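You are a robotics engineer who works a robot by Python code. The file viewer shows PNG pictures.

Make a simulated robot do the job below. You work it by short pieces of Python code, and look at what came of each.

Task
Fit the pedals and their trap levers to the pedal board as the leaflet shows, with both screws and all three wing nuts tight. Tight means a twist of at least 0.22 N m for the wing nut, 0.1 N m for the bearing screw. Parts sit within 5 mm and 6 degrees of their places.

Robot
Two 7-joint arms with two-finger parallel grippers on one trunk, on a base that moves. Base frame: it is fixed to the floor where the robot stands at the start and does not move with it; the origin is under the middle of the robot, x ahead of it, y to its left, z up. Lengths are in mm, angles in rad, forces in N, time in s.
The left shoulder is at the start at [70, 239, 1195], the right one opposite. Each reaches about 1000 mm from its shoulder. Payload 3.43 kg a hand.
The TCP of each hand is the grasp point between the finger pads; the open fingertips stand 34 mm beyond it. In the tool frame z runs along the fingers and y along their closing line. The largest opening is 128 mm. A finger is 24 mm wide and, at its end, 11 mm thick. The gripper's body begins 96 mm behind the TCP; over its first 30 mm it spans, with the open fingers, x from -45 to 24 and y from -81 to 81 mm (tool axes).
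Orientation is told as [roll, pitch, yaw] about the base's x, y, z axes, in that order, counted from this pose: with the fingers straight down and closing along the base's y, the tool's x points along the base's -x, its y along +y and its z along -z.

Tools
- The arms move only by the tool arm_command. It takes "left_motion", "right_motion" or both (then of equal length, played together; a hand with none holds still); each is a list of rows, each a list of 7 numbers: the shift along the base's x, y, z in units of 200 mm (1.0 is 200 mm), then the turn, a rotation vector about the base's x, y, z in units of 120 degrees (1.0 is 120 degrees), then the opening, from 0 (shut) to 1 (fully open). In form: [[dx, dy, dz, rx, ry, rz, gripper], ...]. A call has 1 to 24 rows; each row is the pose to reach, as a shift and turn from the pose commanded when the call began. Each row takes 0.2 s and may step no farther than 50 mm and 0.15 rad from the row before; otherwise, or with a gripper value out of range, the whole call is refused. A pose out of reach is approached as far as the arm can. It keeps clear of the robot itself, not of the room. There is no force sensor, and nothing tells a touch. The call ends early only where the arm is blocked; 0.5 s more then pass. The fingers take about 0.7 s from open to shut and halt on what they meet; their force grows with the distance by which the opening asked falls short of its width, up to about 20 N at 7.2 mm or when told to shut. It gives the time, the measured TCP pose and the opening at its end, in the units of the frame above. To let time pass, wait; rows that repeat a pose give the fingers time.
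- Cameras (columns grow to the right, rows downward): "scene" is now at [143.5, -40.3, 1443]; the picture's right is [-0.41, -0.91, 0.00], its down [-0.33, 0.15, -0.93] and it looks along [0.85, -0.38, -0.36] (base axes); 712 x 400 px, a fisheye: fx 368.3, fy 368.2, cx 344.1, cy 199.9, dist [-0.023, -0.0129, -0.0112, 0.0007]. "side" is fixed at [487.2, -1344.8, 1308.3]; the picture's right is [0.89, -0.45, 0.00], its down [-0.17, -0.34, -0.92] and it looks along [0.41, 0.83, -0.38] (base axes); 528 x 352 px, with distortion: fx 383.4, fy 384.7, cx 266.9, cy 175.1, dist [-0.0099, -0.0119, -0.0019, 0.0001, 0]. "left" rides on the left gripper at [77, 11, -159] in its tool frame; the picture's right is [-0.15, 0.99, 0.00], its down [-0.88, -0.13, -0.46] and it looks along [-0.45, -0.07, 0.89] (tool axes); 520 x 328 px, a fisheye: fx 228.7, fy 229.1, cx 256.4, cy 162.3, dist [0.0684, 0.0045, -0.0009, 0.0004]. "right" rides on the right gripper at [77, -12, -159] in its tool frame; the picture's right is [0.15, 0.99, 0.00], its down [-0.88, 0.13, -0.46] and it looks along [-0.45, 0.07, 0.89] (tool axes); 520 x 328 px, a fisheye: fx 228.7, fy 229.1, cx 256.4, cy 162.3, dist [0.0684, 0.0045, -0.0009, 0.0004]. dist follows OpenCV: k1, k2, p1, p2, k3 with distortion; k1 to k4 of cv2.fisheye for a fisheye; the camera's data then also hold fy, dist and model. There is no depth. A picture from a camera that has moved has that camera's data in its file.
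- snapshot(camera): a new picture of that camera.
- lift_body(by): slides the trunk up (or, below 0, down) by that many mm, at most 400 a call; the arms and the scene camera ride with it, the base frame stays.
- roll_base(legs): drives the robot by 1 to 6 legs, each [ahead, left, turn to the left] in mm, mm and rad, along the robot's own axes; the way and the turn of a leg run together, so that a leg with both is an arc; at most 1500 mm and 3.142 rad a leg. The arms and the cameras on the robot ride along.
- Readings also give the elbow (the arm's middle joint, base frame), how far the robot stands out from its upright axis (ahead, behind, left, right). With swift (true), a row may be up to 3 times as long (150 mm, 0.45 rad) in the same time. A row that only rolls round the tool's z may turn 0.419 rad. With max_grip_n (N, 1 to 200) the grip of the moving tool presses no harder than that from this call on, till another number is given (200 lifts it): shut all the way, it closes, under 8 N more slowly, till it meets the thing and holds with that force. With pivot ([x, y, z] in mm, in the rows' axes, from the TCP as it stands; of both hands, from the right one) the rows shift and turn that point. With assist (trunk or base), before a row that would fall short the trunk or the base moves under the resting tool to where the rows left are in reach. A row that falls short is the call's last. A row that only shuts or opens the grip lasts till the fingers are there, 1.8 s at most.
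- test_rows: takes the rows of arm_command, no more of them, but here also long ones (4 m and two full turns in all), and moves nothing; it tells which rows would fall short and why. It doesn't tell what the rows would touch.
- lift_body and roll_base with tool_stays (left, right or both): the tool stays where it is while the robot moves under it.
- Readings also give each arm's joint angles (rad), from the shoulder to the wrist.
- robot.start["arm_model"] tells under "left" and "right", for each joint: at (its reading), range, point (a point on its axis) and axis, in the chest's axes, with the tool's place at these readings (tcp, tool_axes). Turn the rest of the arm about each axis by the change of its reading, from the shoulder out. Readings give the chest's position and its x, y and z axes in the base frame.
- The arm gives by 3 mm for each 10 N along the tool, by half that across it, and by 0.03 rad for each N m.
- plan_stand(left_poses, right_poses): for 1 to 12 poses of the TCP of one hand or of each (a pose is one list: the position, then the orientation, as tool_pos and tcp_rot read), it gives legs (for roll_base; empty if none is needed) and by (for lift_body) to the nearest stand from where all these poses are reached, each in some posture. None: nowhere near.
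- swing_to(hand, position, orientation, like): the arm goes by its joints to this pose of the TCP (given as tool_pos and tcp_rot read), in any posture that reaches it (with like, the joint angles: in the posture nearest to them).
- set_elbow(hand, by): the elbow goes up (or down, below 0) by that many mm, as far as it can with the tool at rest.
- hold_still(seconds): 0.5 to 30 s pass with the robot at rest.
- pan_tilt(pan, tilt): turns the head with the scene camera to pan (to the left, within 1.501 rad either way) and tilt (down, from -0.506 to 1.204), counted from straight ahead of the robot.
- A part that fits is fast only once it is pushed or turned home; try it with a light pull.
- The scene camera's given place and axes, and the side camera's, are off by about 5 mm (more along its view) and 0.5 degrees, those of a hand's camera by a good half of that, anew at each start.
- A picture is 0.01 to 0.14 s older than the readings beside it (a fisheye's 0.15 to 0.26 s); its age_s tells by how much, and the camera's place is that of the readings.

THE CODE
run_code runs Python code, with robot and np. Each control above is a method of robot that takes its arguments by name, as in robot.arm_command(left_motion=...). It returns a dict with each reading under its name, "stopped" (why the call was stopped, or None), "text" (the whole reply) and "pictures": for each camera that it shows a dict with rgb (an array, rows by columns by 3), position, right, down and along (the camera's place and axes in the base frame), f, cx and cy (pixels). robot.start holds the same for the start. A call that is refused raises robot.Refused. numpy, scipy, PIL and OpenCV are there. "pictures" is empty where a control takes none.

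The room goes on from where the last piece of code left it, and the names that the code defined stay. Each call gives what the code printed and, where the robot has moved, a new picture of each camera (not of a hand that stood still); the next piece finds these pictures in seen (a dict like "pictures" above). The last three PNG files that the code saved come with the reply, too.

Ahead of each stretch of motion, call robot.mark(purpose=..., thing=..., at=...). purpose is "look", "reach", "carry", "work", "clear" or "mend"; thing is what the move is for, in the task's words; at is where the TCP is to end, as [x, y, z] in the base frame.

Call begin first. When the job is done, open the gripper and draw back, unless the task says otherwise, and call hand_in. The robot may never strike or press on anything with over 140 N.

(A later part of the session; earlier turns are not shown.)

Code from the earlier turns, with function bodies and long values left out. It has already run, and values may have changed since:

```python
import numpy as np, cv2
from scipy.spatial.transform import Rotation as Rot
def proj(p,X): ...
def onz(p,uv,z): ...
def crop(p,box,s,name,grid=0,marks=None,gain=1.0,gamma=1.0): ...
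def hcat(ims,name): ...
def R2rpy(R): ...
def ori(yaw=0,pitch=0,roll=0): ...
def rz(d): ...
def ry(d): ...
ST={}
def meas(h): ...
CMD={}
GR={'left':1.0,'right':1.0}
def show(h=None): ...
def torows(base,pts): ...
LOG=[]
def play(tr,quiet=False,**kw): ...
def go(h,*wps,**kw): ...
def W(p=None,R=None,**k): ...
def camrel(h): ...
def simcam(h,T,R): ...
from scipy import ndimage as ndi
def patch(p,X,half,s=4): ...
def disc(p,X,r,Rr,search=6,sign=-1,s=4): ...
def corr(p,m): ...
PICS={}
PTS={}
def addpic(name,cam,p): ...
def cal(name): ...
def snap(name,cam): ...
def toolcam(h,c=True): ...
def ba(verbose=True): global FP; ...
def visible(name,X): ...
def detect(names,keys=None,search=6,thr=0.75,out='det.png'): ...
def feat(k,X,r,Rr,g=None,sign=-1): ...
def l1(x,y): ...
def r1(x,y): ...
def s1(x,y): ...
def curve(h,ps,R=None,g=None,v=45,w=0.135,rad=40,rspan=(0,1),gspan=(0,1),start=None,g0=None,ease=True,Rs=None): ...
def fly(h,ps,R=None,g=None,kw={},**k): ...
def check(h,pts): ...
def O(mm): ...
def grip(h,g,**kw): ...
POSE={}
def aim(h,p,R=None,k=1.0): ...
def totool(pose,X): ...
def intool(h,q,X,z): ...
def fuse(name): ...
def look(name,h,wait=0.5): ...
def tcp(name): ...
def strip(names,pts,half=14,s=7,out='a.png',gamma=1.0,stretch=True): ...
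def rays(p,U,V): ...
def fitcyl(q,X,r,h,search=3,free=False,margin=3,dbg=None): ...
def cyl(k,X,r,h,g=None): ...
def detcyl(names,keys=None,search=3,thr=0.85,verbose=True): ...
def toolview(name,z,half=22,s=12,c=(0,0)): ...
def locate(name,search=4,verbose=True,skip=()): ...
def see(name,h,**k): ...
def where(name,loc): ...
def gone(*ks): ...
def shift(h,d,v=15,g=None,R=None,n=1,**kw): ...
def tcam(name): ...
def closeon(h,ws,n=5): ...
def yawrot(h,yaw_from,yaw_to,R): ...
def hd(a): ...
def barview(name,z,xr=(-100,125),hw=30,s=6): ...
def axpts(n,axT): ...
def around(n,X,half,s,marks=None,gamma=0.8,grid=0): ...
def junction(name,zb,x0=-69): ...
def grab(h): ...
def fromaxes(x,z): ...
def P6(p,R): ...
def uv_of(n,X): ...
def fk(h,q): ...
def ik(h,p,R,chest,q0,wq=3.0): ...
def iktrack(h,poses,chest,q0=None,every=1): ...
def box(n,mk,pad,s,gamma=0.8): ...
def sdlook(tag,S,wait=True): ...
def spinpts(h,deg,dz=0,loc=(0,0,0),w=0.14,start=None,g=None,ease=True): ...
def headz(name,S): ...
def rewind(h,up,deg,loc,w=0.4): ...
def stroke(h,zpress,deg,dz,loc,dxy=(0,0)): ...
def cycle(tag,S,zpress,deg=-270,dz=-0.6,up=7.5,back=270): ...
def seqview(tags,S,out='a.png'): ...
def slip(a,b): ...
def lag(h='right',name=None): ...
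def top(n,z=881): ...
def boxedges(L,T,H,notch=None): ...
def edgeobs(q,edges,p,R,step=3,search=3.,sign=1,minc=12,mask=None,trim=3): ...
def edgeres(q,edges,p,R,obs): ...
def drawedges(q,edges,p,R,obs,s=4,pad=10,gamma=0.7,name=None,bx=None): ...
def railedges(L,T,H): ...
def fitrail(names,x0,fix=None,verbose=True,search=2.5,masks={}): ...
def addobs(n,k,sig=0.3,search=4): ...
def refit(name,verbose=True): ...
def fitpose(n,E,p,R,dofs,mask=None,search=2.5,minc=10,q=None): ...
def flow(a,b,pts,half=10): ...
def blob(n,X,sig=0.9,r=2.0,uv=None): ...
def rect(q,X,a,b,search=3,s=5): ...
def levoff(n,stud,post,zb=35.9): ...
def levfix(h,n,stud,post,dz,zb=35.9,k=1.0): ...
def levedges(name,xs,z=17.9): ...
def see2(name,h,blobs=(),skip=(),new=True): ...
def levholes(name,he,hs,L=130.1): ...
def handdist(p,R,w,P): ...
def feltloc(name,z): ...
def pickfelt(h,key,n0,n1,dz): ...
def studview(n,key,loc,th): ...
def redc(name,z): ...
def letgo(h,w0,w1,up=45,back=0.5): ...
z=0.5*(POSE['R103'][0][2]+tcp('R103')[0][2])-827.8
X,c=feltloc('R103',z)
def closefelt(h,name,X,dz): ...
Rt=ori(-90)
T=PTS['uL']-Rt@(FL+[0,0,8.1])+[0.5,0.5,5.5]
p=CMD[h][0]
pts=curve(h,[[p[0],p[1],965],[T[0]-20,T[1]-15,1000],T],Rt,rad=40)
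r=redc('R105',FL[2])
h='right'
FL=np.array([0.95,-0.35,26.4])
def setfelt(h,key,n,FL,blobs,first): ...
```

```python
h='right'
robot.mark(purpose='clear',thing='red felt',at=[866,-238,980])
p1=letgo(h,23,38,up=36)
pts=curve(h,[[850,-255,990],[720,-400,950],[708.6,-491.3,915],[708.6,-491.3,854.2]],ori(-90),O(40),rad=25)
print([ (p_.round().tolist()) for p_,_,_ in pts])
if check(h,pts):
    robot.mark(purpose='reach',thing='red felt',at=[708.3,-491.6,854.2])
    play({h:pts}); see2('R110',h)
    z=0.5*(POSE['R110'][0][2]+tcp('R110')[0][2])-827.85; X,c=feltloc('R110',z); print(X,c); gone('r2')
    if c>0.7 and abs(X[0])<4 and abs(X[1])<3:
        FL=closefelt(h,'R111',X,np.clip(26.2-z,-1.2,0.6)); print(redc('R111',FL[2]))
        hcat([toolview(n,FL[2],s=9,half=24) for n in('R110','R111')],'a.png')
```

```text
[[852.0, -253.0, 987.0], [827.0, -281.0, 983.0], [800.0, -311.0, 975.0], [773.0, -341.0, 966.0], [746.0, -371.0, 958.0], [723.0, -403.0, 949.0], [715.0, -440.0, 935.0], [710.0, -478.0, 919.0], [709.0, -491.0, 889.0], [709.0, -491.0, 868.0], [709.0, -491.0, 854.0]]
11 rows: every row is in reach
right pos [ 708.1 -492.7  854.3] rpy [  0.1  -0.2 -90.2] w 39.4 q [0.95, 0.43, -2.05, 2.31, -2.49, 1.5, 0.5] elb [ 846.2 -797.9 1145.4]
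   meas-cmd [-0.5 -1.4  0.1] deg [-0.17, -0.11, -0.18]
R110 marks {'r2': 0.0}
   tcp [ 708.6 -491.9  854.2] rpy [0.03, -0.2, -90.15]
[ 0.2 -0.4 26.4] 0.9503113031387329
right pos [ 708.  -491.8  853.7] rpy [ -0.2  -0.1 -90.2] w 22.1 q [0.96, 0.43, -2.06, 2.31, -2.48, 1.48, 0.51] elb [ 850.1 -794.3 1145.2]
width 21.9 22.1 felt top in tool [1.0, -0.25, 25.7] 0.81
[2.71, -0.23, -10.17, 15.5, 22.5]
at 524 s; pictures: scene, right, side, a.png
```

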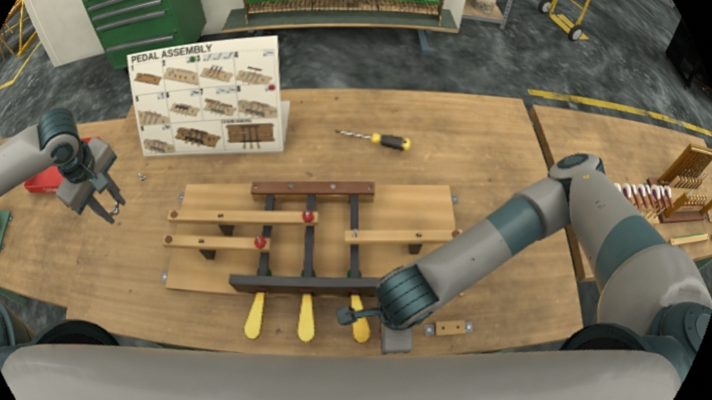

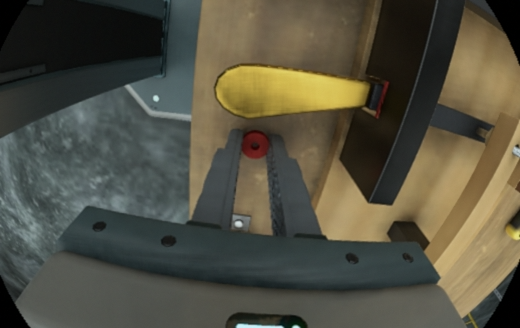

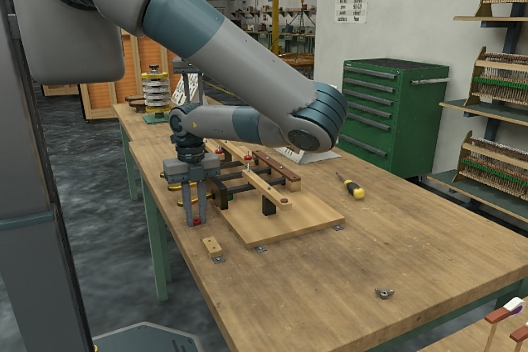

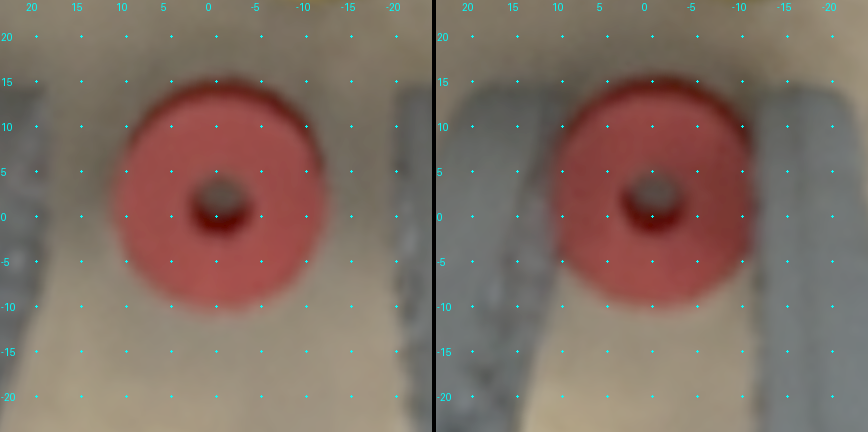

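```python
h='right'; FL=np.array([1.0,-0.3,26.0]); Rt=ori(-90); T=PTS['uR']-Rt@(FL+[0,0,8.1])+[0.3,0.3,5.5]; p=CMD[h][0]
pts=curve(h,[[p[0],p[1],912],[752,-492,952],[T[0]-15,T[1]-8,998],T],Rt,rad=30)
print([ (p_.round().tolist()) for p_,_,_ in pts])
if check(h,pts):
    robot.mark(purpose='carry',thing='red felt',at=[884.7,-428.4,941.5])
    play({h:pts[:3]},quiet=True); snap('R112',h); r=redc('R112',FL[2]); print(CMD[h][0],r)
    if 20<r[4]<26:
        play({h:pts[3:]}); see2('R113',h,blobs=('uM',)); r=redc('R113',FL[2]); print(r)
        if abs(r[0]-2.7)<0.5: print(setfelt(h,'uR',114,FL,(),'R113'))
```

```text
[[708.0, -491.0, 879.0], [719.0, -491.0, 919.0], [751.0, -489.0, 948.0], [788.0, -475.0, 966.0], [826.0, -458.0, 981.0], [859.0, -442.0, 994.0], [878.0, -433.0, 985.0], [885.0, -429.0, 973.0]]
8 rows: every row is in reach
[ 751.  -489.4  948.3] [2.57, -0.17, -10.17, 15.33, 21.67]
right pos [ 885.  -430.   973.4] rpy [  0.1   0.2 -90. ] w 22.1 q [1.28, 0.36, -1.77, 2.09, -1.97, 1.45, 0.22] elb [ 922.9 -765.8 1262.8]
   meas-cmd [-0.3 -0.9  0.6] deg [0.17, -0.06, 0.05]
R113 marks {'kL': 0.1, 'kR': 0.0, 'uM': 0.1}
   tcp [ 885.2 -430.6  973.1] rpy [-0.01, 0.14, -90.05]
[2.68, -0.13, -10.0, 15.83, 21.67]
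R113 bottom-stud [0.17, -1.17, 5.78]
right pos [ 885.  -429.2  969.6] rpy [  0.2   0.2 -90. ] w 22.1 q [1.27, 0.36, -1.78, 2.09, -1.98, 1.45, 0.22] elb [ 920.3 -763.1 1261.2]
   meas-cmd [-0.1 -1.1  0.6] deg [0.17, -0.17, 0.05]
R114 marks {'kL': 0.0, 'kR': 0.1}
   tcp [ 884.7 -429.7  969. ] rpy [0.03, 0.09, -90.04]
R114 bottom-stud [-0.3, -0.26, 1.71]
right pos [ 885.6 -429.3  959.9] rpy [  0.1   0.2 -90. ] w 22.1 q [1.25, 0.36, -1.78, 2.08, -2.0, 1.44, 0.21] elb [ 920.1 -762.9 1254.2]
   meas-cmd [ 0.3 -1.3  0.9] deg [0.17, -0.06, 0.05]
R115 marks {'kL': 0.3, 'kR': 0.2}
   tcp [ 885.2 -429.7  958.8] rpy [-0.03, 0.17, -90.04]
R115 bottom-stud [0.24, -0.25, -8.46]
[2.72, -0.13, -10.17, 16.0, 21.67] [2.67, -0.18, -10.17, 15.67, 21.83]
right pos [ 884.  -429.4  941.9] rpy [  0.1   0.2 -90.1] w 22.1 q [1.24, 0.35, -1.82, 2.05, -2.02, 1.41, 0.2] elb [ 918.1 -761.5 1244.2]
   meas-cmd [-1.3 -1.4  0.6] deg [0.17, -0.06, -0.07]
R116 marks {'kR': 0.1}
   tcp [ 884.9 -428.9  941.9] rpy [0.0, 0.13, -90.04]
R116 bottom-stud [-0.11, 0.59, -25.36]
True
at 532 s; pictures: scene, right, side, a.png
```

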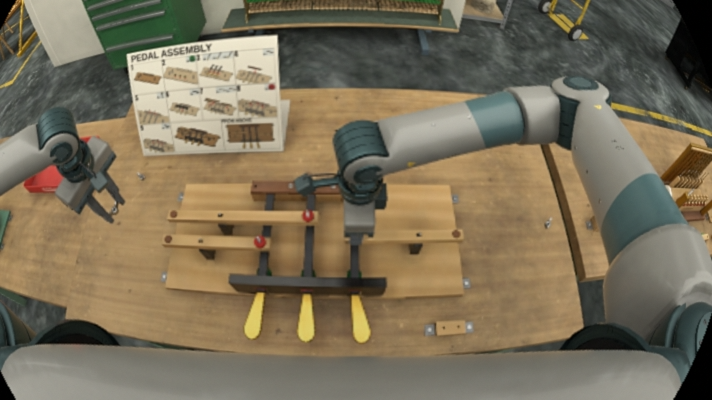

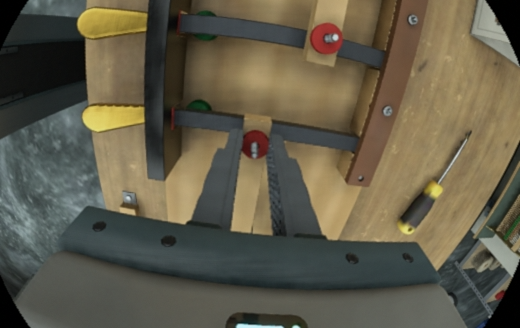

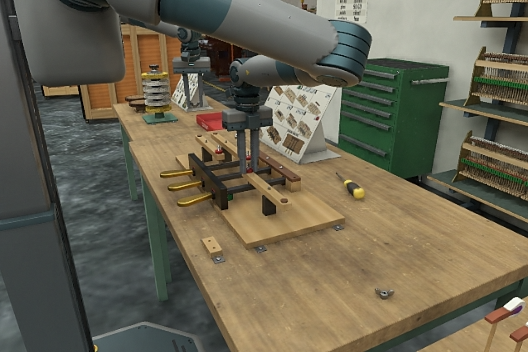

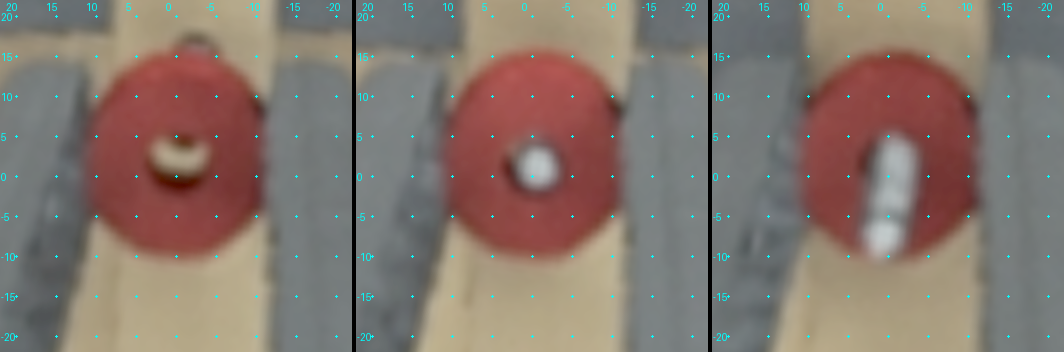

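```python
def ring(q,X,r0=3.1,r1=7.4,search=3,s=6,R=None):
    """bright ring (top of the nut's hub) in the plane through X with normal R[:,2]"""
    R=np.eye(3) if R is None else R; half=11+search; o=np.arange(-half*s,half*s+1)/s; A,B=np.meshgrid(o,o,indexing='ij')
    P=np.asarray(X)+A[...,None]*R[:,0]+B[...,None]*R[:,1]; uv=proj(q,P.reshape(-1,3)).reshape(A.shape+(2,)).astype(np.float32)
    g=cv2.remap(q['rgb'][...,2].astype(np.float32),uv[...,0],uv[...,1],cv2.INTER_CUBIC)
    m=np.arange(-10*s,10*s+1)/s; a,b=np.meshgrid(m,m,indexing='ij'); d=np.hypot(a,b)
    Tm=ndi.gaussian_filter(((d>r0)&(d<r1)).astype(np.float32),0.6*s); M=((d<9.5)&~((np.abs(a)<3.2)&(d>4.5))).astype(np.float32)
    sc=cv2.matchTemplate(g,Tm,cv2.TM_CCOEFF_NORMED,mask=M); i,j=np.unravel_index(np.argmax(sc),sc.shape); c=(sc.shape[0]-1)/2
    return np.asarray(X)+(i-c)/s*R[:,0]+(j-c)/s*R[:,1],float(sc[i,j])
Tp=0.5*(POSE['L89'][0]+tcp('L89')[0]); Rp=Rot.from_matrix([POSE['L89'][1],tcp('L89')[1],POSE['L88'][1]]).mean().as_matrix(); print(POSE['L89'][0],tcp('L89')[0],np.degrees(R2rpy(Rp)))
NR=Rp.T@ori(np.degrees(R2rpy(Rp))[2])      # the nut's axes in the tool (z down)
X0=Rp.T@(np.array([1240.5,-297.5,827.7])-Tp)
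NT,c=ring(tcam('L89'),X0,R=NR); print('hub top',NT.round(2).tolist(),c, ring(tcam('L90'),X0,R=NR)); snap('L91','left'); print(ring(tcam('L91'),X0,R=NR))
NB=NT+NR[:,2]*8.0; print('bottom',NB)
Rt=ori(75)@NR.T; T=PTS['uM']-Rt@NB+[0,0,6]; print(T)
lp=curve('left',[[T[0],T[1]+30,1010],T],Rt,rad=40)
if check('left',lp):
    robot.mark(purpose='clear',thing='red felt',at=[885,-428,980])
    p1=letgo('right',23,38,up=36)
    rp=curve('right',[[890,-450,1005],[942,-900,985]],ori(-127),O(50),rad=30)
    if check('right',rp):
        robot.mark(purpose='carry',thing='wing nut (middle stud)',at=list(T))
        hold=[(CMD['left'][0],CMD['left'][1],GR['left'])]*4
        play({'right':rp,'left':hold+lp}); see2('L92','left',blobs=('uL',))
        print(ring(tcam('L92'),NT,R=NR)); print('bottom-stud',where('L92',NB)-PTS['uM'])
        q=cal('L92'); crop(q,(130,0,420,240),4,'a.png',marks=proj(q,[PTS[k] for k in('uL','uM','uR','kL','kR')]))
```

```text
[1238.8 -301.9  856.4] [1238.  -301.5  856.5] [ -0.1 -10.2  69.8]
hub top [-0.46, 0.02, 29.31] 0.953281819820404 (array([-0.5,  0.2, 29.3]), 0.8975441455841064)
(array([-0.5,  0. , 29.3]), 0.9007805585861206)
bottom [ 1.   0.  37.2]
[ 923.7 -337.6  976. ]
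11 rows: left hand would fall short: row 8, 9, 10, 11 (row 8: the arm would meet the other arm; short by 7.0 mm and 0.0 rad; the last pose is in reach with the trunk moved by -150.0 mm; with assist the robot looks for a place from which the rows are in reach)
at 532 s; pictures: scene, side
```

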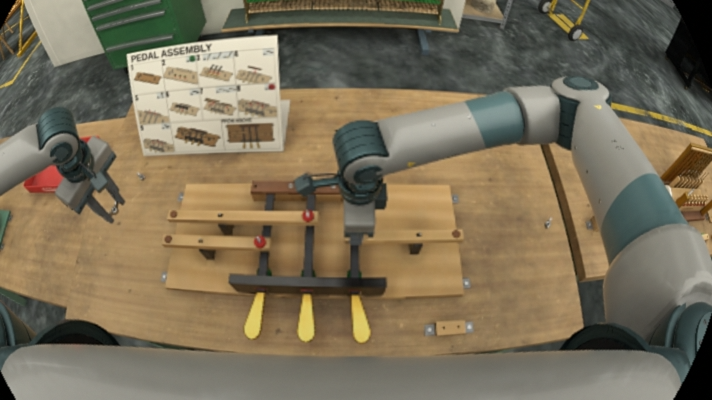

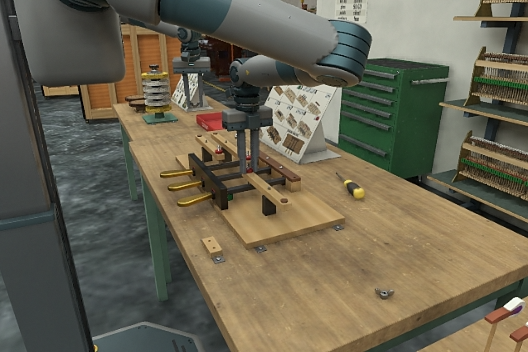

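```python
robot.mark(purpose='clear',thing='red felt',at=[885,-428,980])
p1=letgo('right',23,38,up=36)
rp=curve('right',[[890,-450,1005],[942,-900,985]],ori(-127),O(50),rad=30)
hold=[(CMD['left'][0],CMD['left'][1],GR['left'])]*2
n=max(len(rp),len(hold+lp)); RP=rp+[rp[-1]]*(n-len(rp)); LP=hold+lp; LP=LP+[LP[-1]]*(n-len(LP))
t=robot.test_rows(left_motion=torows(CMD['left'],LP),right_motion=torows(CMD['right'],RP))['text']; print(n,t)
if 'every row is in reach' in t:
    robot.mark(purpose='carry',thing='wing nut (middle stud)',at=list(T))
    play({'right':RP,'left':LP}); see2('L92','left',blobs=('uL',))
    print(ring(tcam('L92'),NT,R=NR)); print('bottom-stud',where('L92',NB)-PTS['uM'])
    q=cal('L92'); crop(q,(130,0,420,240),4,'a.png',marks=proj(q,[PTS[k] for k in('uL','uM','uR','kL','kR')]))
```

```text
13 every row is in reach
right pos [ 941.2 -901.6  986.2] rpy [   0.2   -0.1 -127.3] w 50.2 q [1.33, 1.32, -1.74, 1.88, -1.77, 1.21, -0.31] elb [  658.9 -1050.5  1351. ]
   meas-cmd [-0.8 -1.6  1.2] deg [-0.2, -0.07, -0.25]
left pos [ 923.8 -336.9  977.3] rpy [ -0.2 -10.1  74.6] w 35.0 q [1.22, 0.38, -1.68, 2.03, 1.14, -1.68, 2.99] elb [ 914.7  -38.5 1243.6]
   meas-cmd [0.1 0.7 1.3] deg [-0.1, -0.04, -0.41]
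L92 marks {'kR': 0.1, 'uL': 0.0}
   tcp [ 923.6 -336.9  976.2] rpy [-0.01, -10.65, 74.75]
(array([-0.5,  0. , 29.3]), 0.9047491550445557)
bottom-stud [-0.   1.   6.3]
at 539 s; pictures: scene, right, left, side, a.png
```

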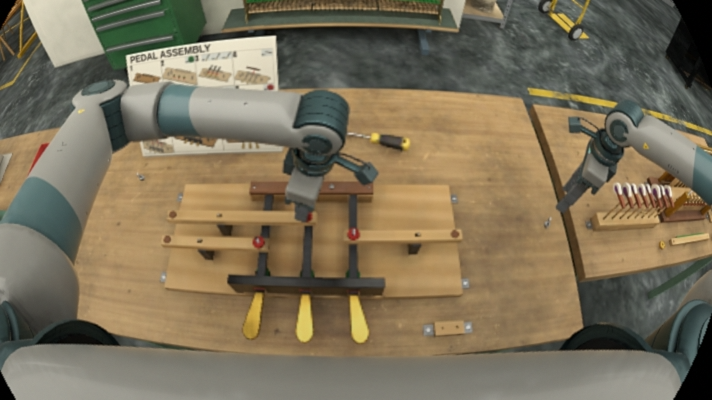

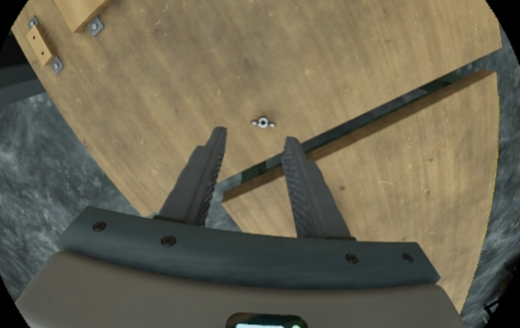

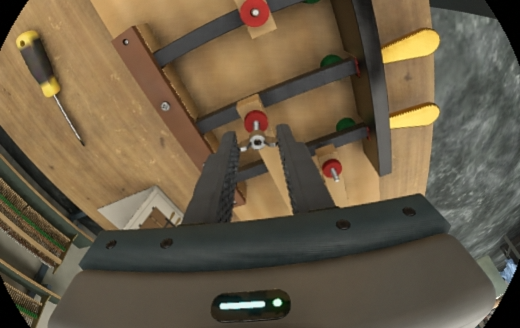

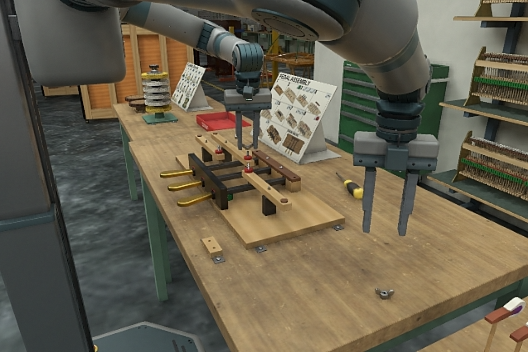

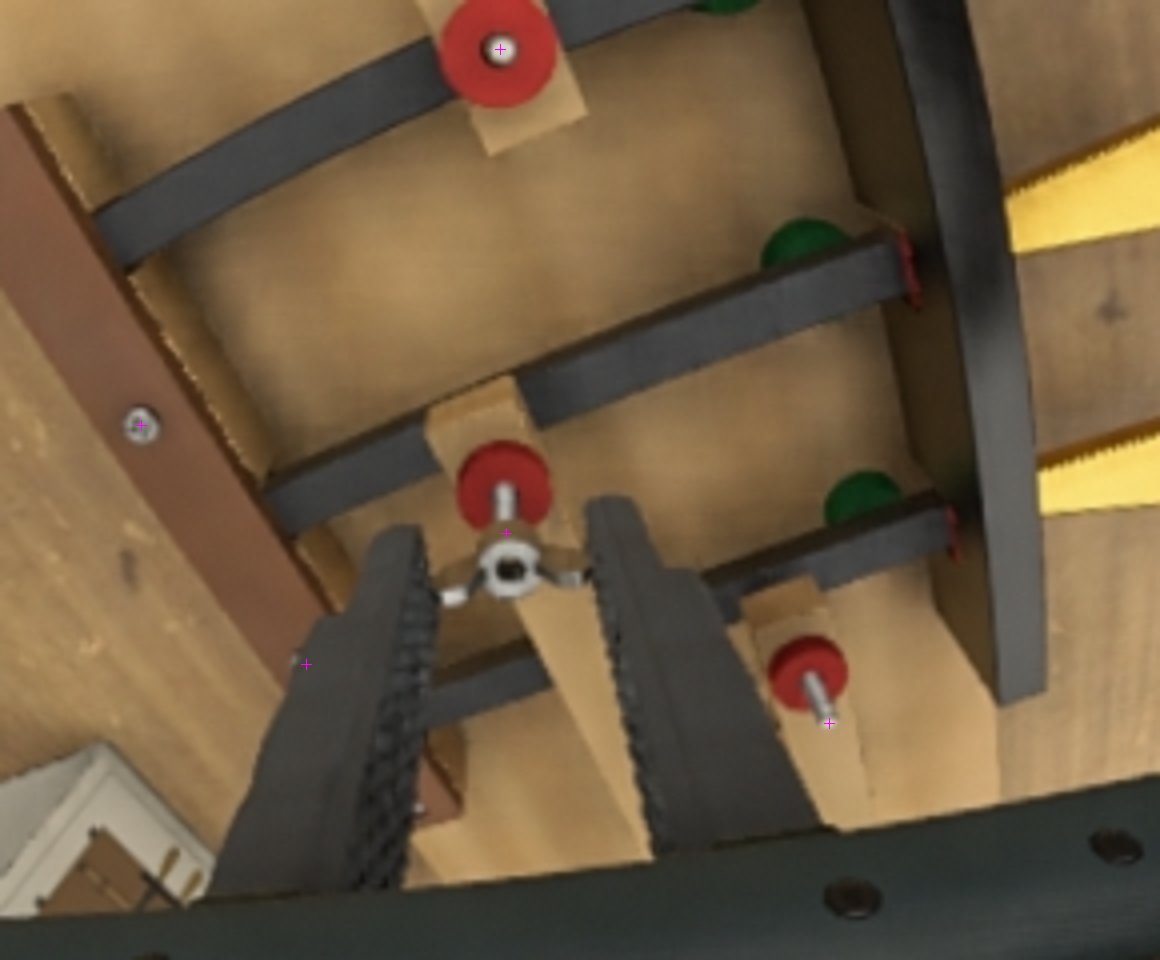

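```python
h='left'
def nutoff(n,key):
    e=where(n,NB)-PTS[key]; X,c=ring(tcam(n),NT,R=NR); print(n,'bottom-stud',e.round(2).tolist(),'in hand',(X-NT).round(2).tolist(),round(c,2)); return e
def nutmove(h,d,deg=0,v=3,start=None):
    p,R=start or CMD[h]; C=p+R@NB; R1=rz(deg)@R; return W(C+np.array(d,float)-R1@NB,R1,v=v)
see2('L92',h,blobs=('uL','uR'),new=False); e=nutoff('L92','uM')
go(h,nutmove(h,[-e[0],-e[1],2.2-e[2]],-3)); see2('L93',h,blobs=('uL','uR')); e=nutoff('L93','uM')
if np.hypot(*e[:2])<1.0:
    a=nutmove(h,[-0.7*e[0],-0.7*e[1],-1]); go(h,a,W(None,None,d=[0,0,-e[2]-2.5],v=2)); see2('L94',h,blobs=('uL','uR')); e=nutoff('L94','uM')
    hcat([crop(PICS[n][1],(225,105,290,175),7,None) for n in('L93','L94')],'a.png')
```

```text
L92 marks {'kR': 0.2, 'uL': 0.2, 'uR': 0.3}
   tcp [ 923.8 -337.   976.2] rpy [-0.0, -10.66, 74.78]
L92 bottom-stud [0.14, 0.91, 6.3] in hand [0.0, 0.0, 0.0] 0.9
left pos [ 923.6 -336.9  971.2] rpy [  0.  -10.2  71.8] w 35.0 q [1.22, 0.37, -1.69, 2.02, 1.13, -1.68, 2.94] elb [ 915.6  -38.3 1241.9]
   meas-cmd [ 0.3  1.6 -0.7] deg [0.0, 0.11, -0.13]
L93 marks {'kR': 0.3, 'uL': 0.4, 'uR': 0.9}
   tcp [ 923.9 -337.4  971.3] rpy [0.04, -10.32, 71.88]
L93 bottom-stud [0.38, 0.17, 1.32] in hand [0.16, -0.0, -0.03] 0.89
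left pos [ 921.9 -337.   969. ] rpy [  0.1 -10.3  71.8] w 35.0 q [1.21, 0.37, -1.69, 2.02, 1.12, -1.67, 2.94] elb [ 911.8  -38.4 1238.4]
   meas-cmd [-1.1  1.6  2. ] deg [0.09, 0.2, -0.11]
L94 marks {'kR': 0.4, 'uL': 0.1, 'uR': 0.5}
   tcp [ 923.1 -337.6  967.7] rpy [0.0, -10.32, 71.89]
L94 bottom-stud [-0.36, 0.01, -2.24] in hand [0.16, -0.0, -0.03] 0.9
at 542 s; pictures: scene, left, side, a.png
```

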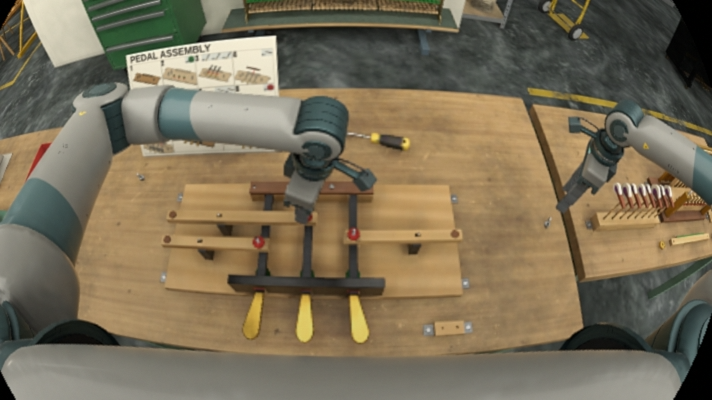

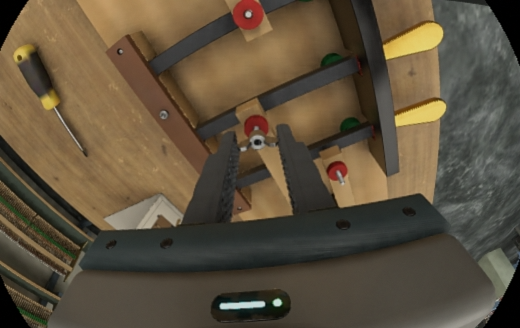

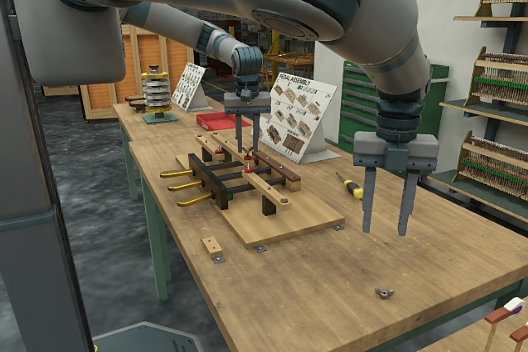

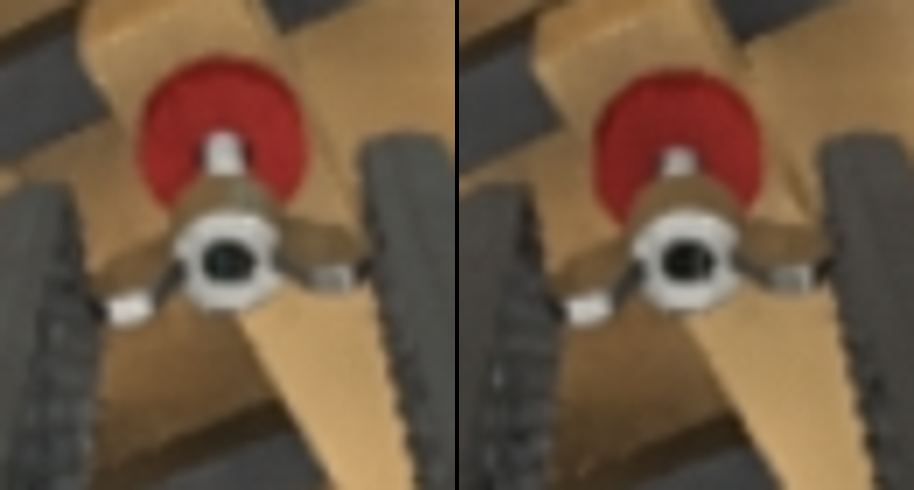

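```python
h='left'
go(h,W(None,None,d=[0.2,0,-3],v=1.5)); see2('L95',h,blobs=('uL','uR')); e=nutoff('L95','uM')
hcat([crop(PICS[n][1],(225,105,290,175),7,None) for n in('L94','L95')],'a.png')
```

```text
left pos [ 922.9 -337.5  965.1] rpy [  0.  -10.3  71.8] w 35.0 q [1.21, 0.37, -1.7, 2.01, 1.12, -1.67, 2.94] elb [ 915.1  -39.8 1237.5]
   meas-cmd [-0.3  1.1  1.1] deg [0.06, 0.09, -0.13]
L95 marks {'kR': 0.4, 'uL': 0.2, 'uR': 0.4}
   tcp [ 923.  -337.7  965.2] rpy [0.02, -10.28, 71.92]
L95 bottom-stud [-0.45, -0.11, -4.75] in hand [0.0, 0.0, 0.0] 0.87
at 543 s; pictures: scene, side, a.png
```

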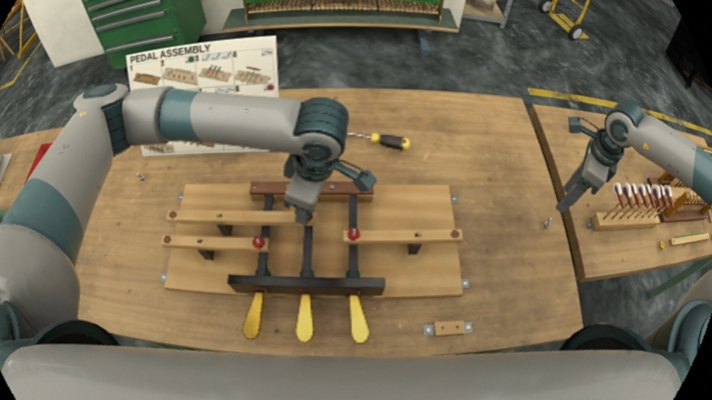

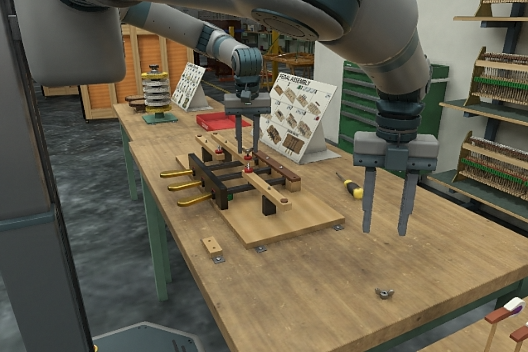

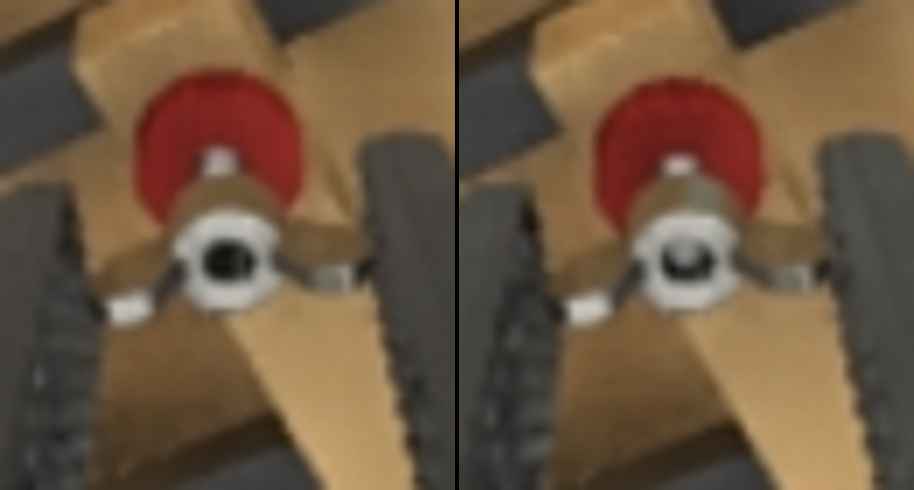

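```python
h='left'; k=96
while True:
    e0=e; go(h,W(None,None,d=[0.1,0,-4],v=2),quiet=True); n='L%d'%k; see2(n,h,blobs=('uL','uR')); e=nutoff(n,'uM'); k+=1; print('   lag',meas(h)[0]-CMD[h][0])
    if e0[2]-e[2]<2.8 or e[2]<-16 or np.linalg.norm(ring(tcam(n),NT,R=NR)[0]-NT)>0.6: break
hcat([crop(PICS['L%d'%i][1],(225,105,290,175),6,None) for i in range(96,k)],'a.png')
```

```text
L96 marks {'kR': 0.4, 'uL': 0.2, 'uR': 0.4}
   tcp [ 923.7 -337.5  960.4] rpy [0.06, -10.3, 71.89]
L96 bottom-stud [0.17, 0.16, -9.56] in hand [0.16, 0.17, -0.03] 0.8
   lag [0.9 1.3 0.4]
L97 marks {'kR': 0.3, 'uL': 0.2, 'uR': 0.6}
   tcp [ 923.6 -337.9  956.9] rpy [0.02, -10.4, 71.9]
L97 bottom-stud [0.18, -0.27, -13.08] in hand [0.16, 0.17, -0.03] 0.77
   lag [-0.2  1.5  1. ]
L98 marks {'kR': 0.3, 'uL': 0.1, 'uR': 0.5}
   tcp [ 923.5 -337.9  955.5] rpy [0.04, -10.48, 71.95]
L98 bottom-stud [0.02, -0.16, -14.46] in hand [-0.98, 0.0, 0.18] 0.75
   lag [-0.6  0.8  4.2]
at 547 s; pictures: scene, left, side, a.png
```

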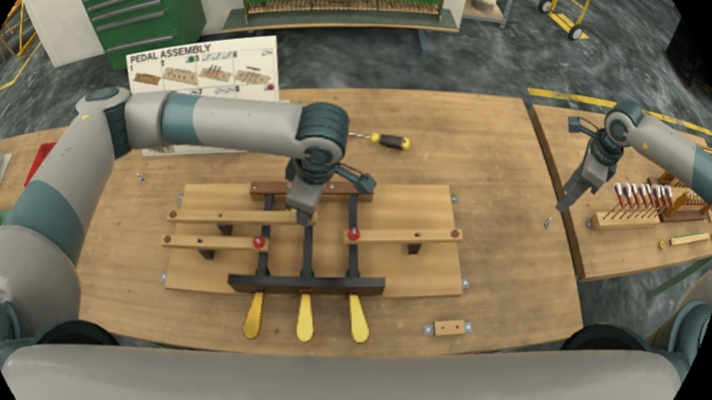

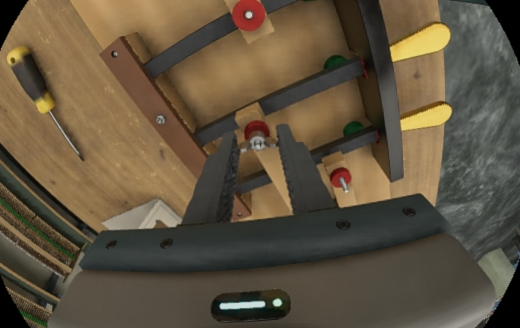

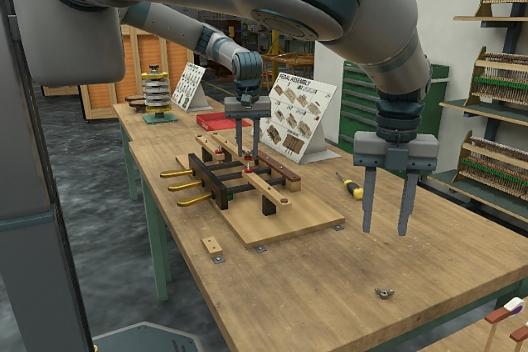

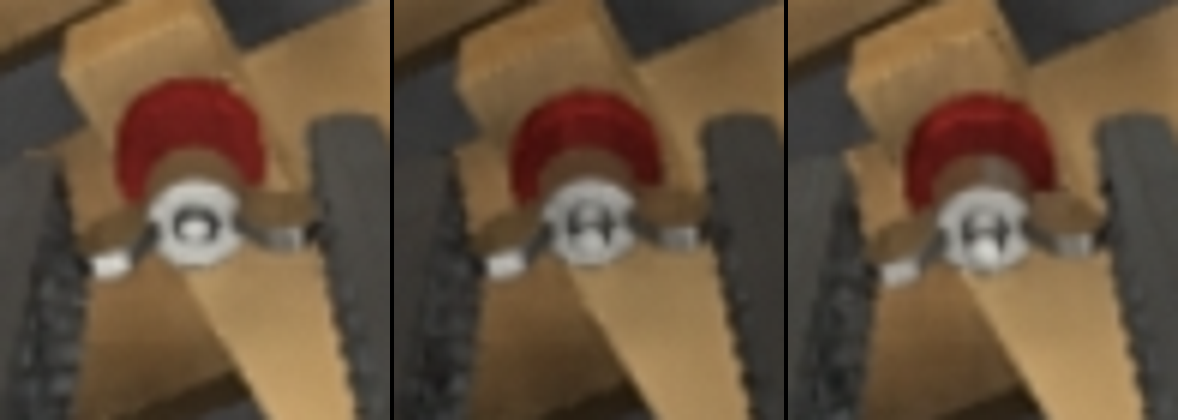

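```python
h='left'
def lagv(h,n=None):
    m=meas(h); return 'lag yaw %.2f'%lag(h)+('' if n is None else ' cam %.2f'%lag(h,n))+' pos '+str((m[0]-CMD[h][0]).round(1).tolist())+' w %.1f'%ST[h+'_grip_width']
AX=PTS['uM'][:2]-[0.35,0.85]
p0,R0_=CMD[h]; y0=np.degrees(R2rpy(R0_))[2]; c0=p0+R0_@[0,0,25.6]; c1=np.r_[AX,955.2-25.6]
pts=[]
for i in range(1,7):
    f=i/6; R=ori(y0-42*f)@ry(-10.2*(1-f)); c=c0+(c1-c0)*min(1,2*f); pts.append((c-R@[0,0,25.6],R,O(24)))
pts+=spinpts(h,-(y0-42+190),dz=-0.7,w=0.38,start=pts[-1][:2],g=O(24))
if check(h,pts):
    robot.mark(purpose='work',thing='wing nut (middle stud)',at=[925.2,-332.2,951])
    play({h:pts},max_grip_n=200); see2('L99',h); print(lagv(h,'L99')); print([l for l in LOG[-1]['text'].split('\n') if 'allow' in l])
    snap('D77','side'); locate('D77')
    q=cal('L99'); hcat([crop(q,(215,100,300,185),7,None,marks=proj(q,[PTS['uM']])),around('D77',PTS['uM']-[0,0,10],16,18)],'a.png')
```

```text
18 rows: every row is in reach
left pos [ 927.1 -332.2  955.3] rpy [  0.1   0.1 169.9] w 34.8 q [1.6, 0.32, -2.22, 2.02, 1.28, -0.99, -1.54] elb [ 946.3  -53.4 1386.7]
   meas-cmd [2.3 0.8 0.8] deg [-0.07, -0.05, -0.06]
L99 marks {'kL': 0.2, 'kR': 0.3}
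   tcp [ 926.  -332.5  955. ] rpy [0.1, 0.01, 169.88]
lag yaw -0.23 cam -0.12 pos [1.1, 0.1, 2.1] w 34.8
["left joints allow a turn about the tool's z of: [1.571, -5.061]"]
D77 marks {'kR': 0.1}
at 552 s; pictures: scene, left, side, a.png
```

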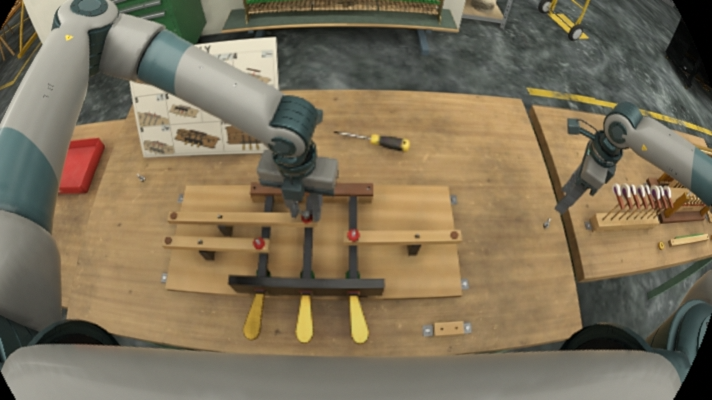

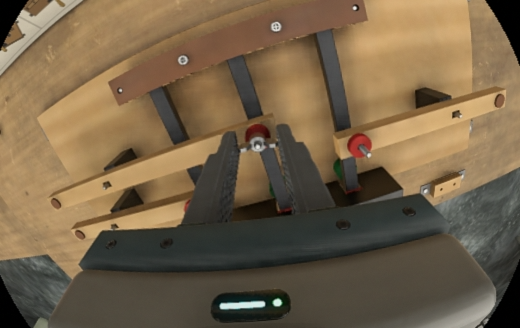

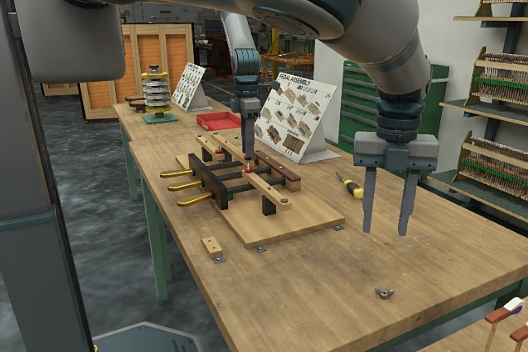

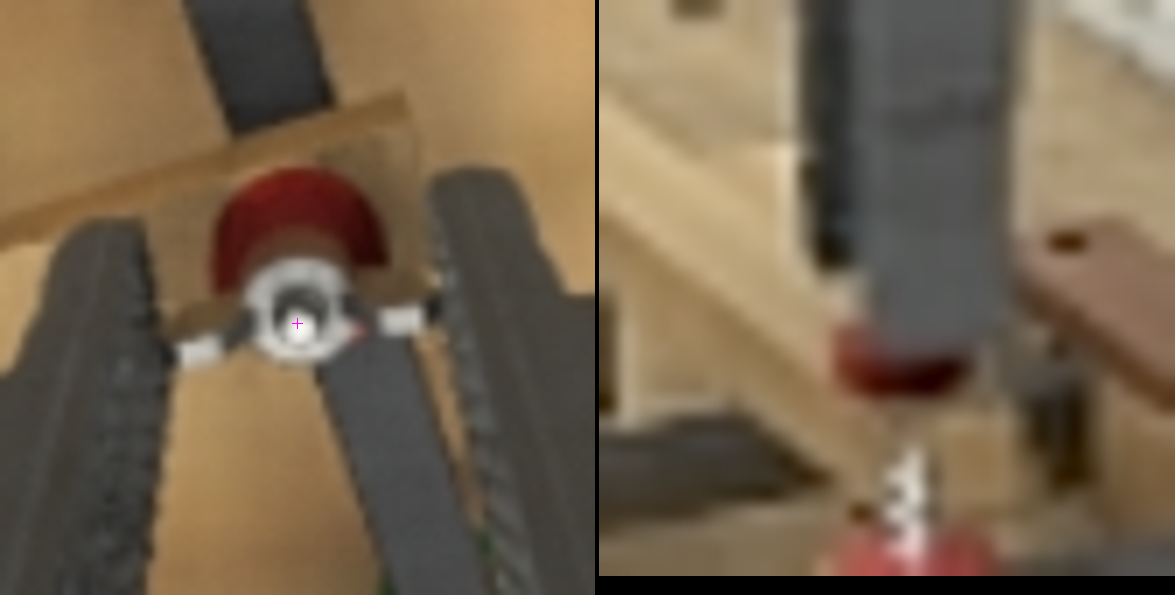

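```python
def nutz(n,key,z0):
    """height of the hub's top under the stud's tip, from the two in one picture"""
    q=cal(n); T,R=tcp(n); U=PTS[key]; tip=onz(q,blob(n,U,1.0,2.0),U[2]); Rn=ori(np.degrees(R2rpy(R))[2])
    X,c=ring(q,U+[0,0,z0],r0=4.2,search=2,s=10,R=Rn); o=q['position']; r=X-o; out=[]
    for P in(tip,U):
        t=((P-o)[:2]@r[:2])/(r[:2]@r[:2]); out.append(round(float(o[2]+t*r[2]-U[2]),2))
    return out,round(c,2)
def cycle(h,deg=180,dz=-0.5,back=180,shut=O(24),w=0.38):
    p,R=CMD[h]; a=[(p,R,O(45))]
    a+=spinpts(h,back,0,w=0.4,start=(p,R),g=O(45)); e=a[-1][:2]; a+=[(e[0],e[1],O(45)),(e[0],e[1],shut)]
    a+=spinpts(h,-deg,dz,w=w,start=e,g=shut); return a
print('L99',nutz('L99','uM',-5))
h='left'; ims=[]
CMD_fix=np.array([-0.6,0.2,0])
for n in('L100','L101'):
    a=cycle(h); a=[(p+CMD_fix,R,g) if i>0 else (p,R,g) for i,(p,R,g) in enumerate(a)]; CMD_fix=np.zeros(3)
    play({h:a},quiet=True); see2(n,h,blobs=('uR',)); print(lagv(h,n),nutz(n,'uM',-5.5),len(a))
hcat([crop(cal(n),(225,115,290,175),6.5,None) for n in('L99','L100','L101')],'a.png')
```

```text
L99 ([-6.47, -3.9], 0.65)
L100 marks {'kL': 0.1, 'kR': 0.3, 'uR': 0.2}
   tcp [ 925.5 -332.7  953.4] rpy [0.04, 0.09, 169.78]
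lag yaw -0.29 cam -0.22 pos [0.6, -0.6, 0.2] w 34.8 ([-6.34, -5.2], 0.74) 22
L101 marks {'kL': 0.2, 'kR': 0.2, 'uR': 0.0}
   tcp [ 925.4 -332.6  953.4] rpy [0.17, 0.23, 169.69]
lag yaw -0.40 cam -0.31 pos [0.4, -0.5, 0.6] w 34.8 ([-7.46, -6.19], 0.68) 22
at 565 s; pictures: scene, side, a.png
```

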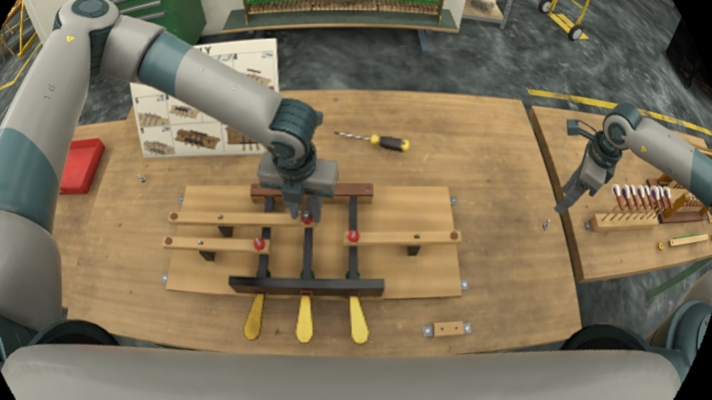

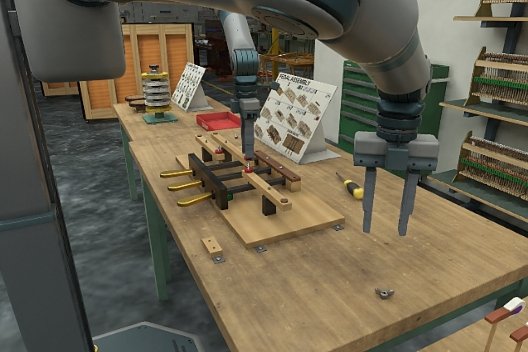

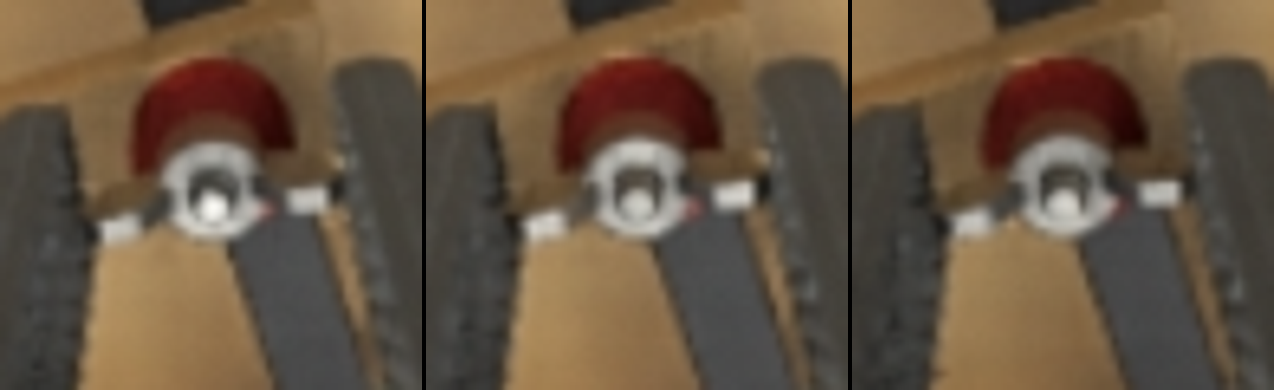

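```python
def nutgap(n,key):
    """wing tops and felt rim along the tool's x, as heights on the stud's axis"""
    q=tcam(n); o=q['position']; T,R=tcp(n); U=R.T@(PTS[key]-T); rgb=q['rgb'].astype(np.float32)
    def prof(x,y,z,ch):
        X,Y=np.meshgrid(x,y,indexing='ij'); uv=proj(q,np.stack([X,Y,np.full_like(X,z)],-1).reshape(-1,3)).reshape(X.shape+(2,)).astype(np.float32)
        return ch(cv2.remap(rgb,uv[...,0],uv[...,1],cv2.INTER_CUBIC)).mean(1)
    zf=U[2]+17.8; x=np.arange(-8,22,0.05)
    r=prof(x,U[1]+np.arange(-3,3.1,.5),zf,lambda P:(P[...,0]-P[...,1])/(P[...,0]+P[...,1]+10)); g=ndi.gaussian_filter1d(r,8,order=1); xf=x[np.argmin(g*(x>10))]
    x=np.arange(-14,6,0.05); ws=[]
    for s in(-1,1):
        b=prof(x,U[1]+s*np.arange(11.5,14.6,.5),zf,lambda P:P[...,2]); b=ndi.gaussian_filter1d(b,10); w=np.maximum(b-0.5*(b.max()+np.median(b)),0); ws.append((w@x)/w.sum())
    k=(o[0]-U[0])/(zf-o[2]); d=xf-np.mean(ws); return round(float(d),2),round(float(xf-U[0]),2),round(float(np.mean(ws)-U[0]),2),round(float(ws[0]-ws[1]),2)
for n in('L99','L100','L101'): print(n,nutgap(n,'uM'))
h='left'; names=[]
for n in('L102','L103','L104'):
    play({h:cycle(h)},quiet=True); see2(n,h,blobs=('uR',)); print(lagv(h,n),nutz(n,'uM',-7),nutgap(n,'uM')); names.append(n)
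    if lag(h,n)>0.1 or ST['left_grip_width']<34: break
hcat([crop(cal(n),(225,115,290,175),6.5,None) for n in names],'a.png')
```

```text
L99 (23.01, 13.54, -9.47, -0.48)
L100 (22.43, 13.84, -8.59, -0.57)
L101 (22.03, 13.72, -8.31, -0.69)
L102 marks {'kL': 0.1, 'kR': 0.2, 'uR': 0.1}
   tcp [ 925.8 -332.7  952.9] rpy [0.12, 0.06, 170.05]
lag yaw -0.00 cam 0.05 pos [1.0, -0.1, 1.4] w 34.8 ([-6.98, -6.16], 0.69) (22.09, 13.92, -8.17, -0.51)
L103 marks {'kL': 0.1, 'kR': 0.2, 'uR': 0.1}
   tcp [ 925.6 -332.1  952.5] rpy [0.31, 0.03, 169.71]
lag yaw -0.40 cam -0.29 pos [0.9, 0.4, 1.5] w 34.8 ([-8.4, -7.05], 0.73) (21.83, 14.01, -7.83, -0.72)
L104 marks {'kL': 0.1, 'kR': 0.3, 'uR': 0.2}
   tcp [ 925.6 -332.2  952. ] rpy [0.22, -0.05, 169.73]
lag yaw -0.40 cam -0.27 pos [1.1, 1.0, 0.9] w 34.8 ([-8.33, -7.78], 0.7) (21.55, 14.06, -7.49, -0.42)
at 584 s; pictures: scene, side, a.png
```

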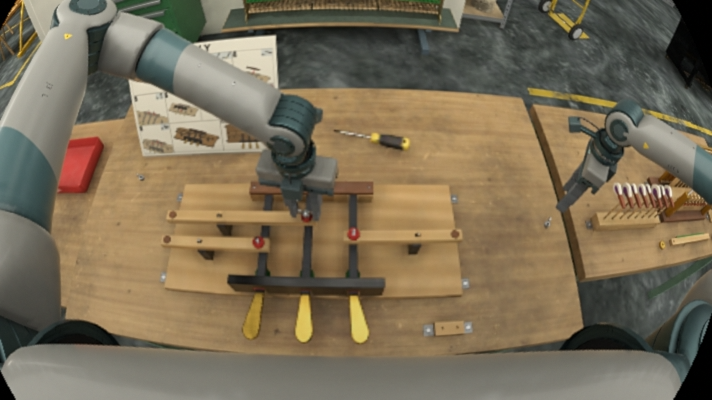

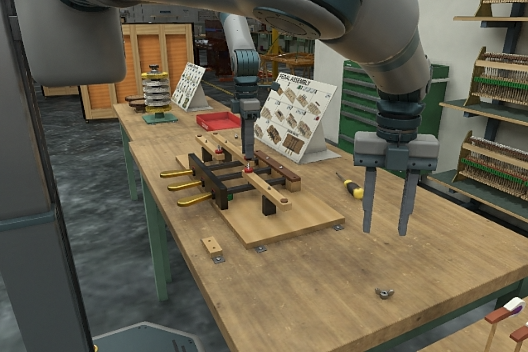

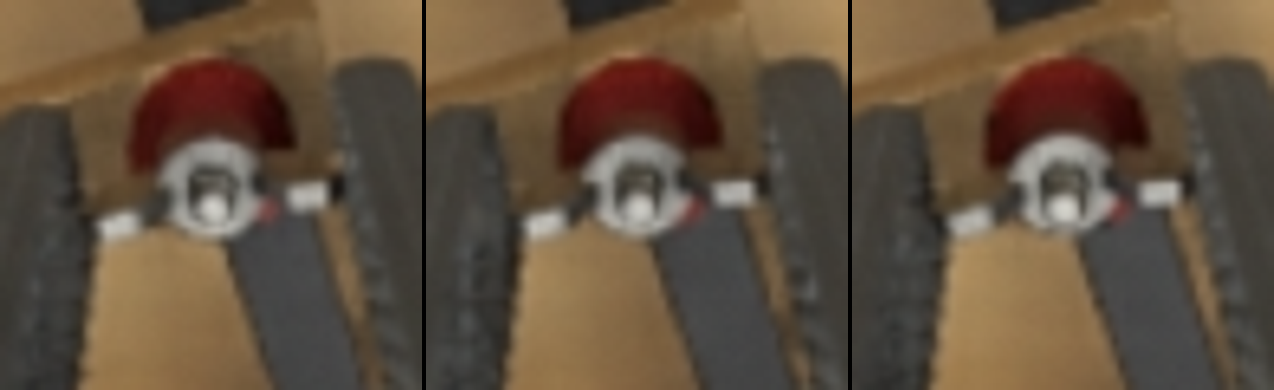

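```python
h='left'; names=[]; k=105; seated=False
for i in range(2):
    n='L%d'%k; k+=1
    play({h:cycle(h)},quiet=True); see2(n,h,blobs=('uR',)); print(lagv(h,n),nutz(n,'uM',-8),nutgap(n,'uM')); names.append(n)
    if lag(h,n)>0.15 or ST['left_grip_width']<34: seated=True; break
if not seated:
    play({h:cycle(h,deg=90,dz=-0.25)},quiet=True); n='L%d'%k; k+=1; see2(n,h); print(lagv(h,n),nutgap(n,'uM')); names.append(n)
    if not(lag(h,n)>0.15 or ST['left_grip_width']<34):
        play({h:spinpts(h,-90,-0.25,w=0.3)},quiet=True); n='L%d'%k; k+=1; see2(n,h,blobs=('uR',)); print(lagv(h,n),nutz(n,'uM',-9),nutgap(n,'uM')); names.append(n)
hcat([crop(cal(n),(225,115,290,175),5,None) for n in names],'a.png')
```

```text
L105 marks {'kL': 0.1, 'kR': 0.3, 'uR': 0.1}
   tcp [ 925.9 -332.6  951.4] rpy [0.11, -0.03, 169.71]
lag yaw -0.40 cam -0.29 pos [1.7, -0.6, 0.6] w 34.8 ([-8.92, -8.35], 0.76) (21.36, 14.07, -7.29, -0.63)
L106 marks {'kL': 0.1, 'kR': 0.2, 'uR': 0.0}
   tcp [ 924.8 -331.9  950.8] rpy [-0.23, -0.2, 169.99]
lag yaw -0.12 cam -0.01 pos [1.1, 0.6, 0.5] w 23.6 ([-9.84, -11.29], 0.57) (27.54, 14.88, -12.67, 1.88)
at 596 s; pictures: scene, left, side, a.png
```

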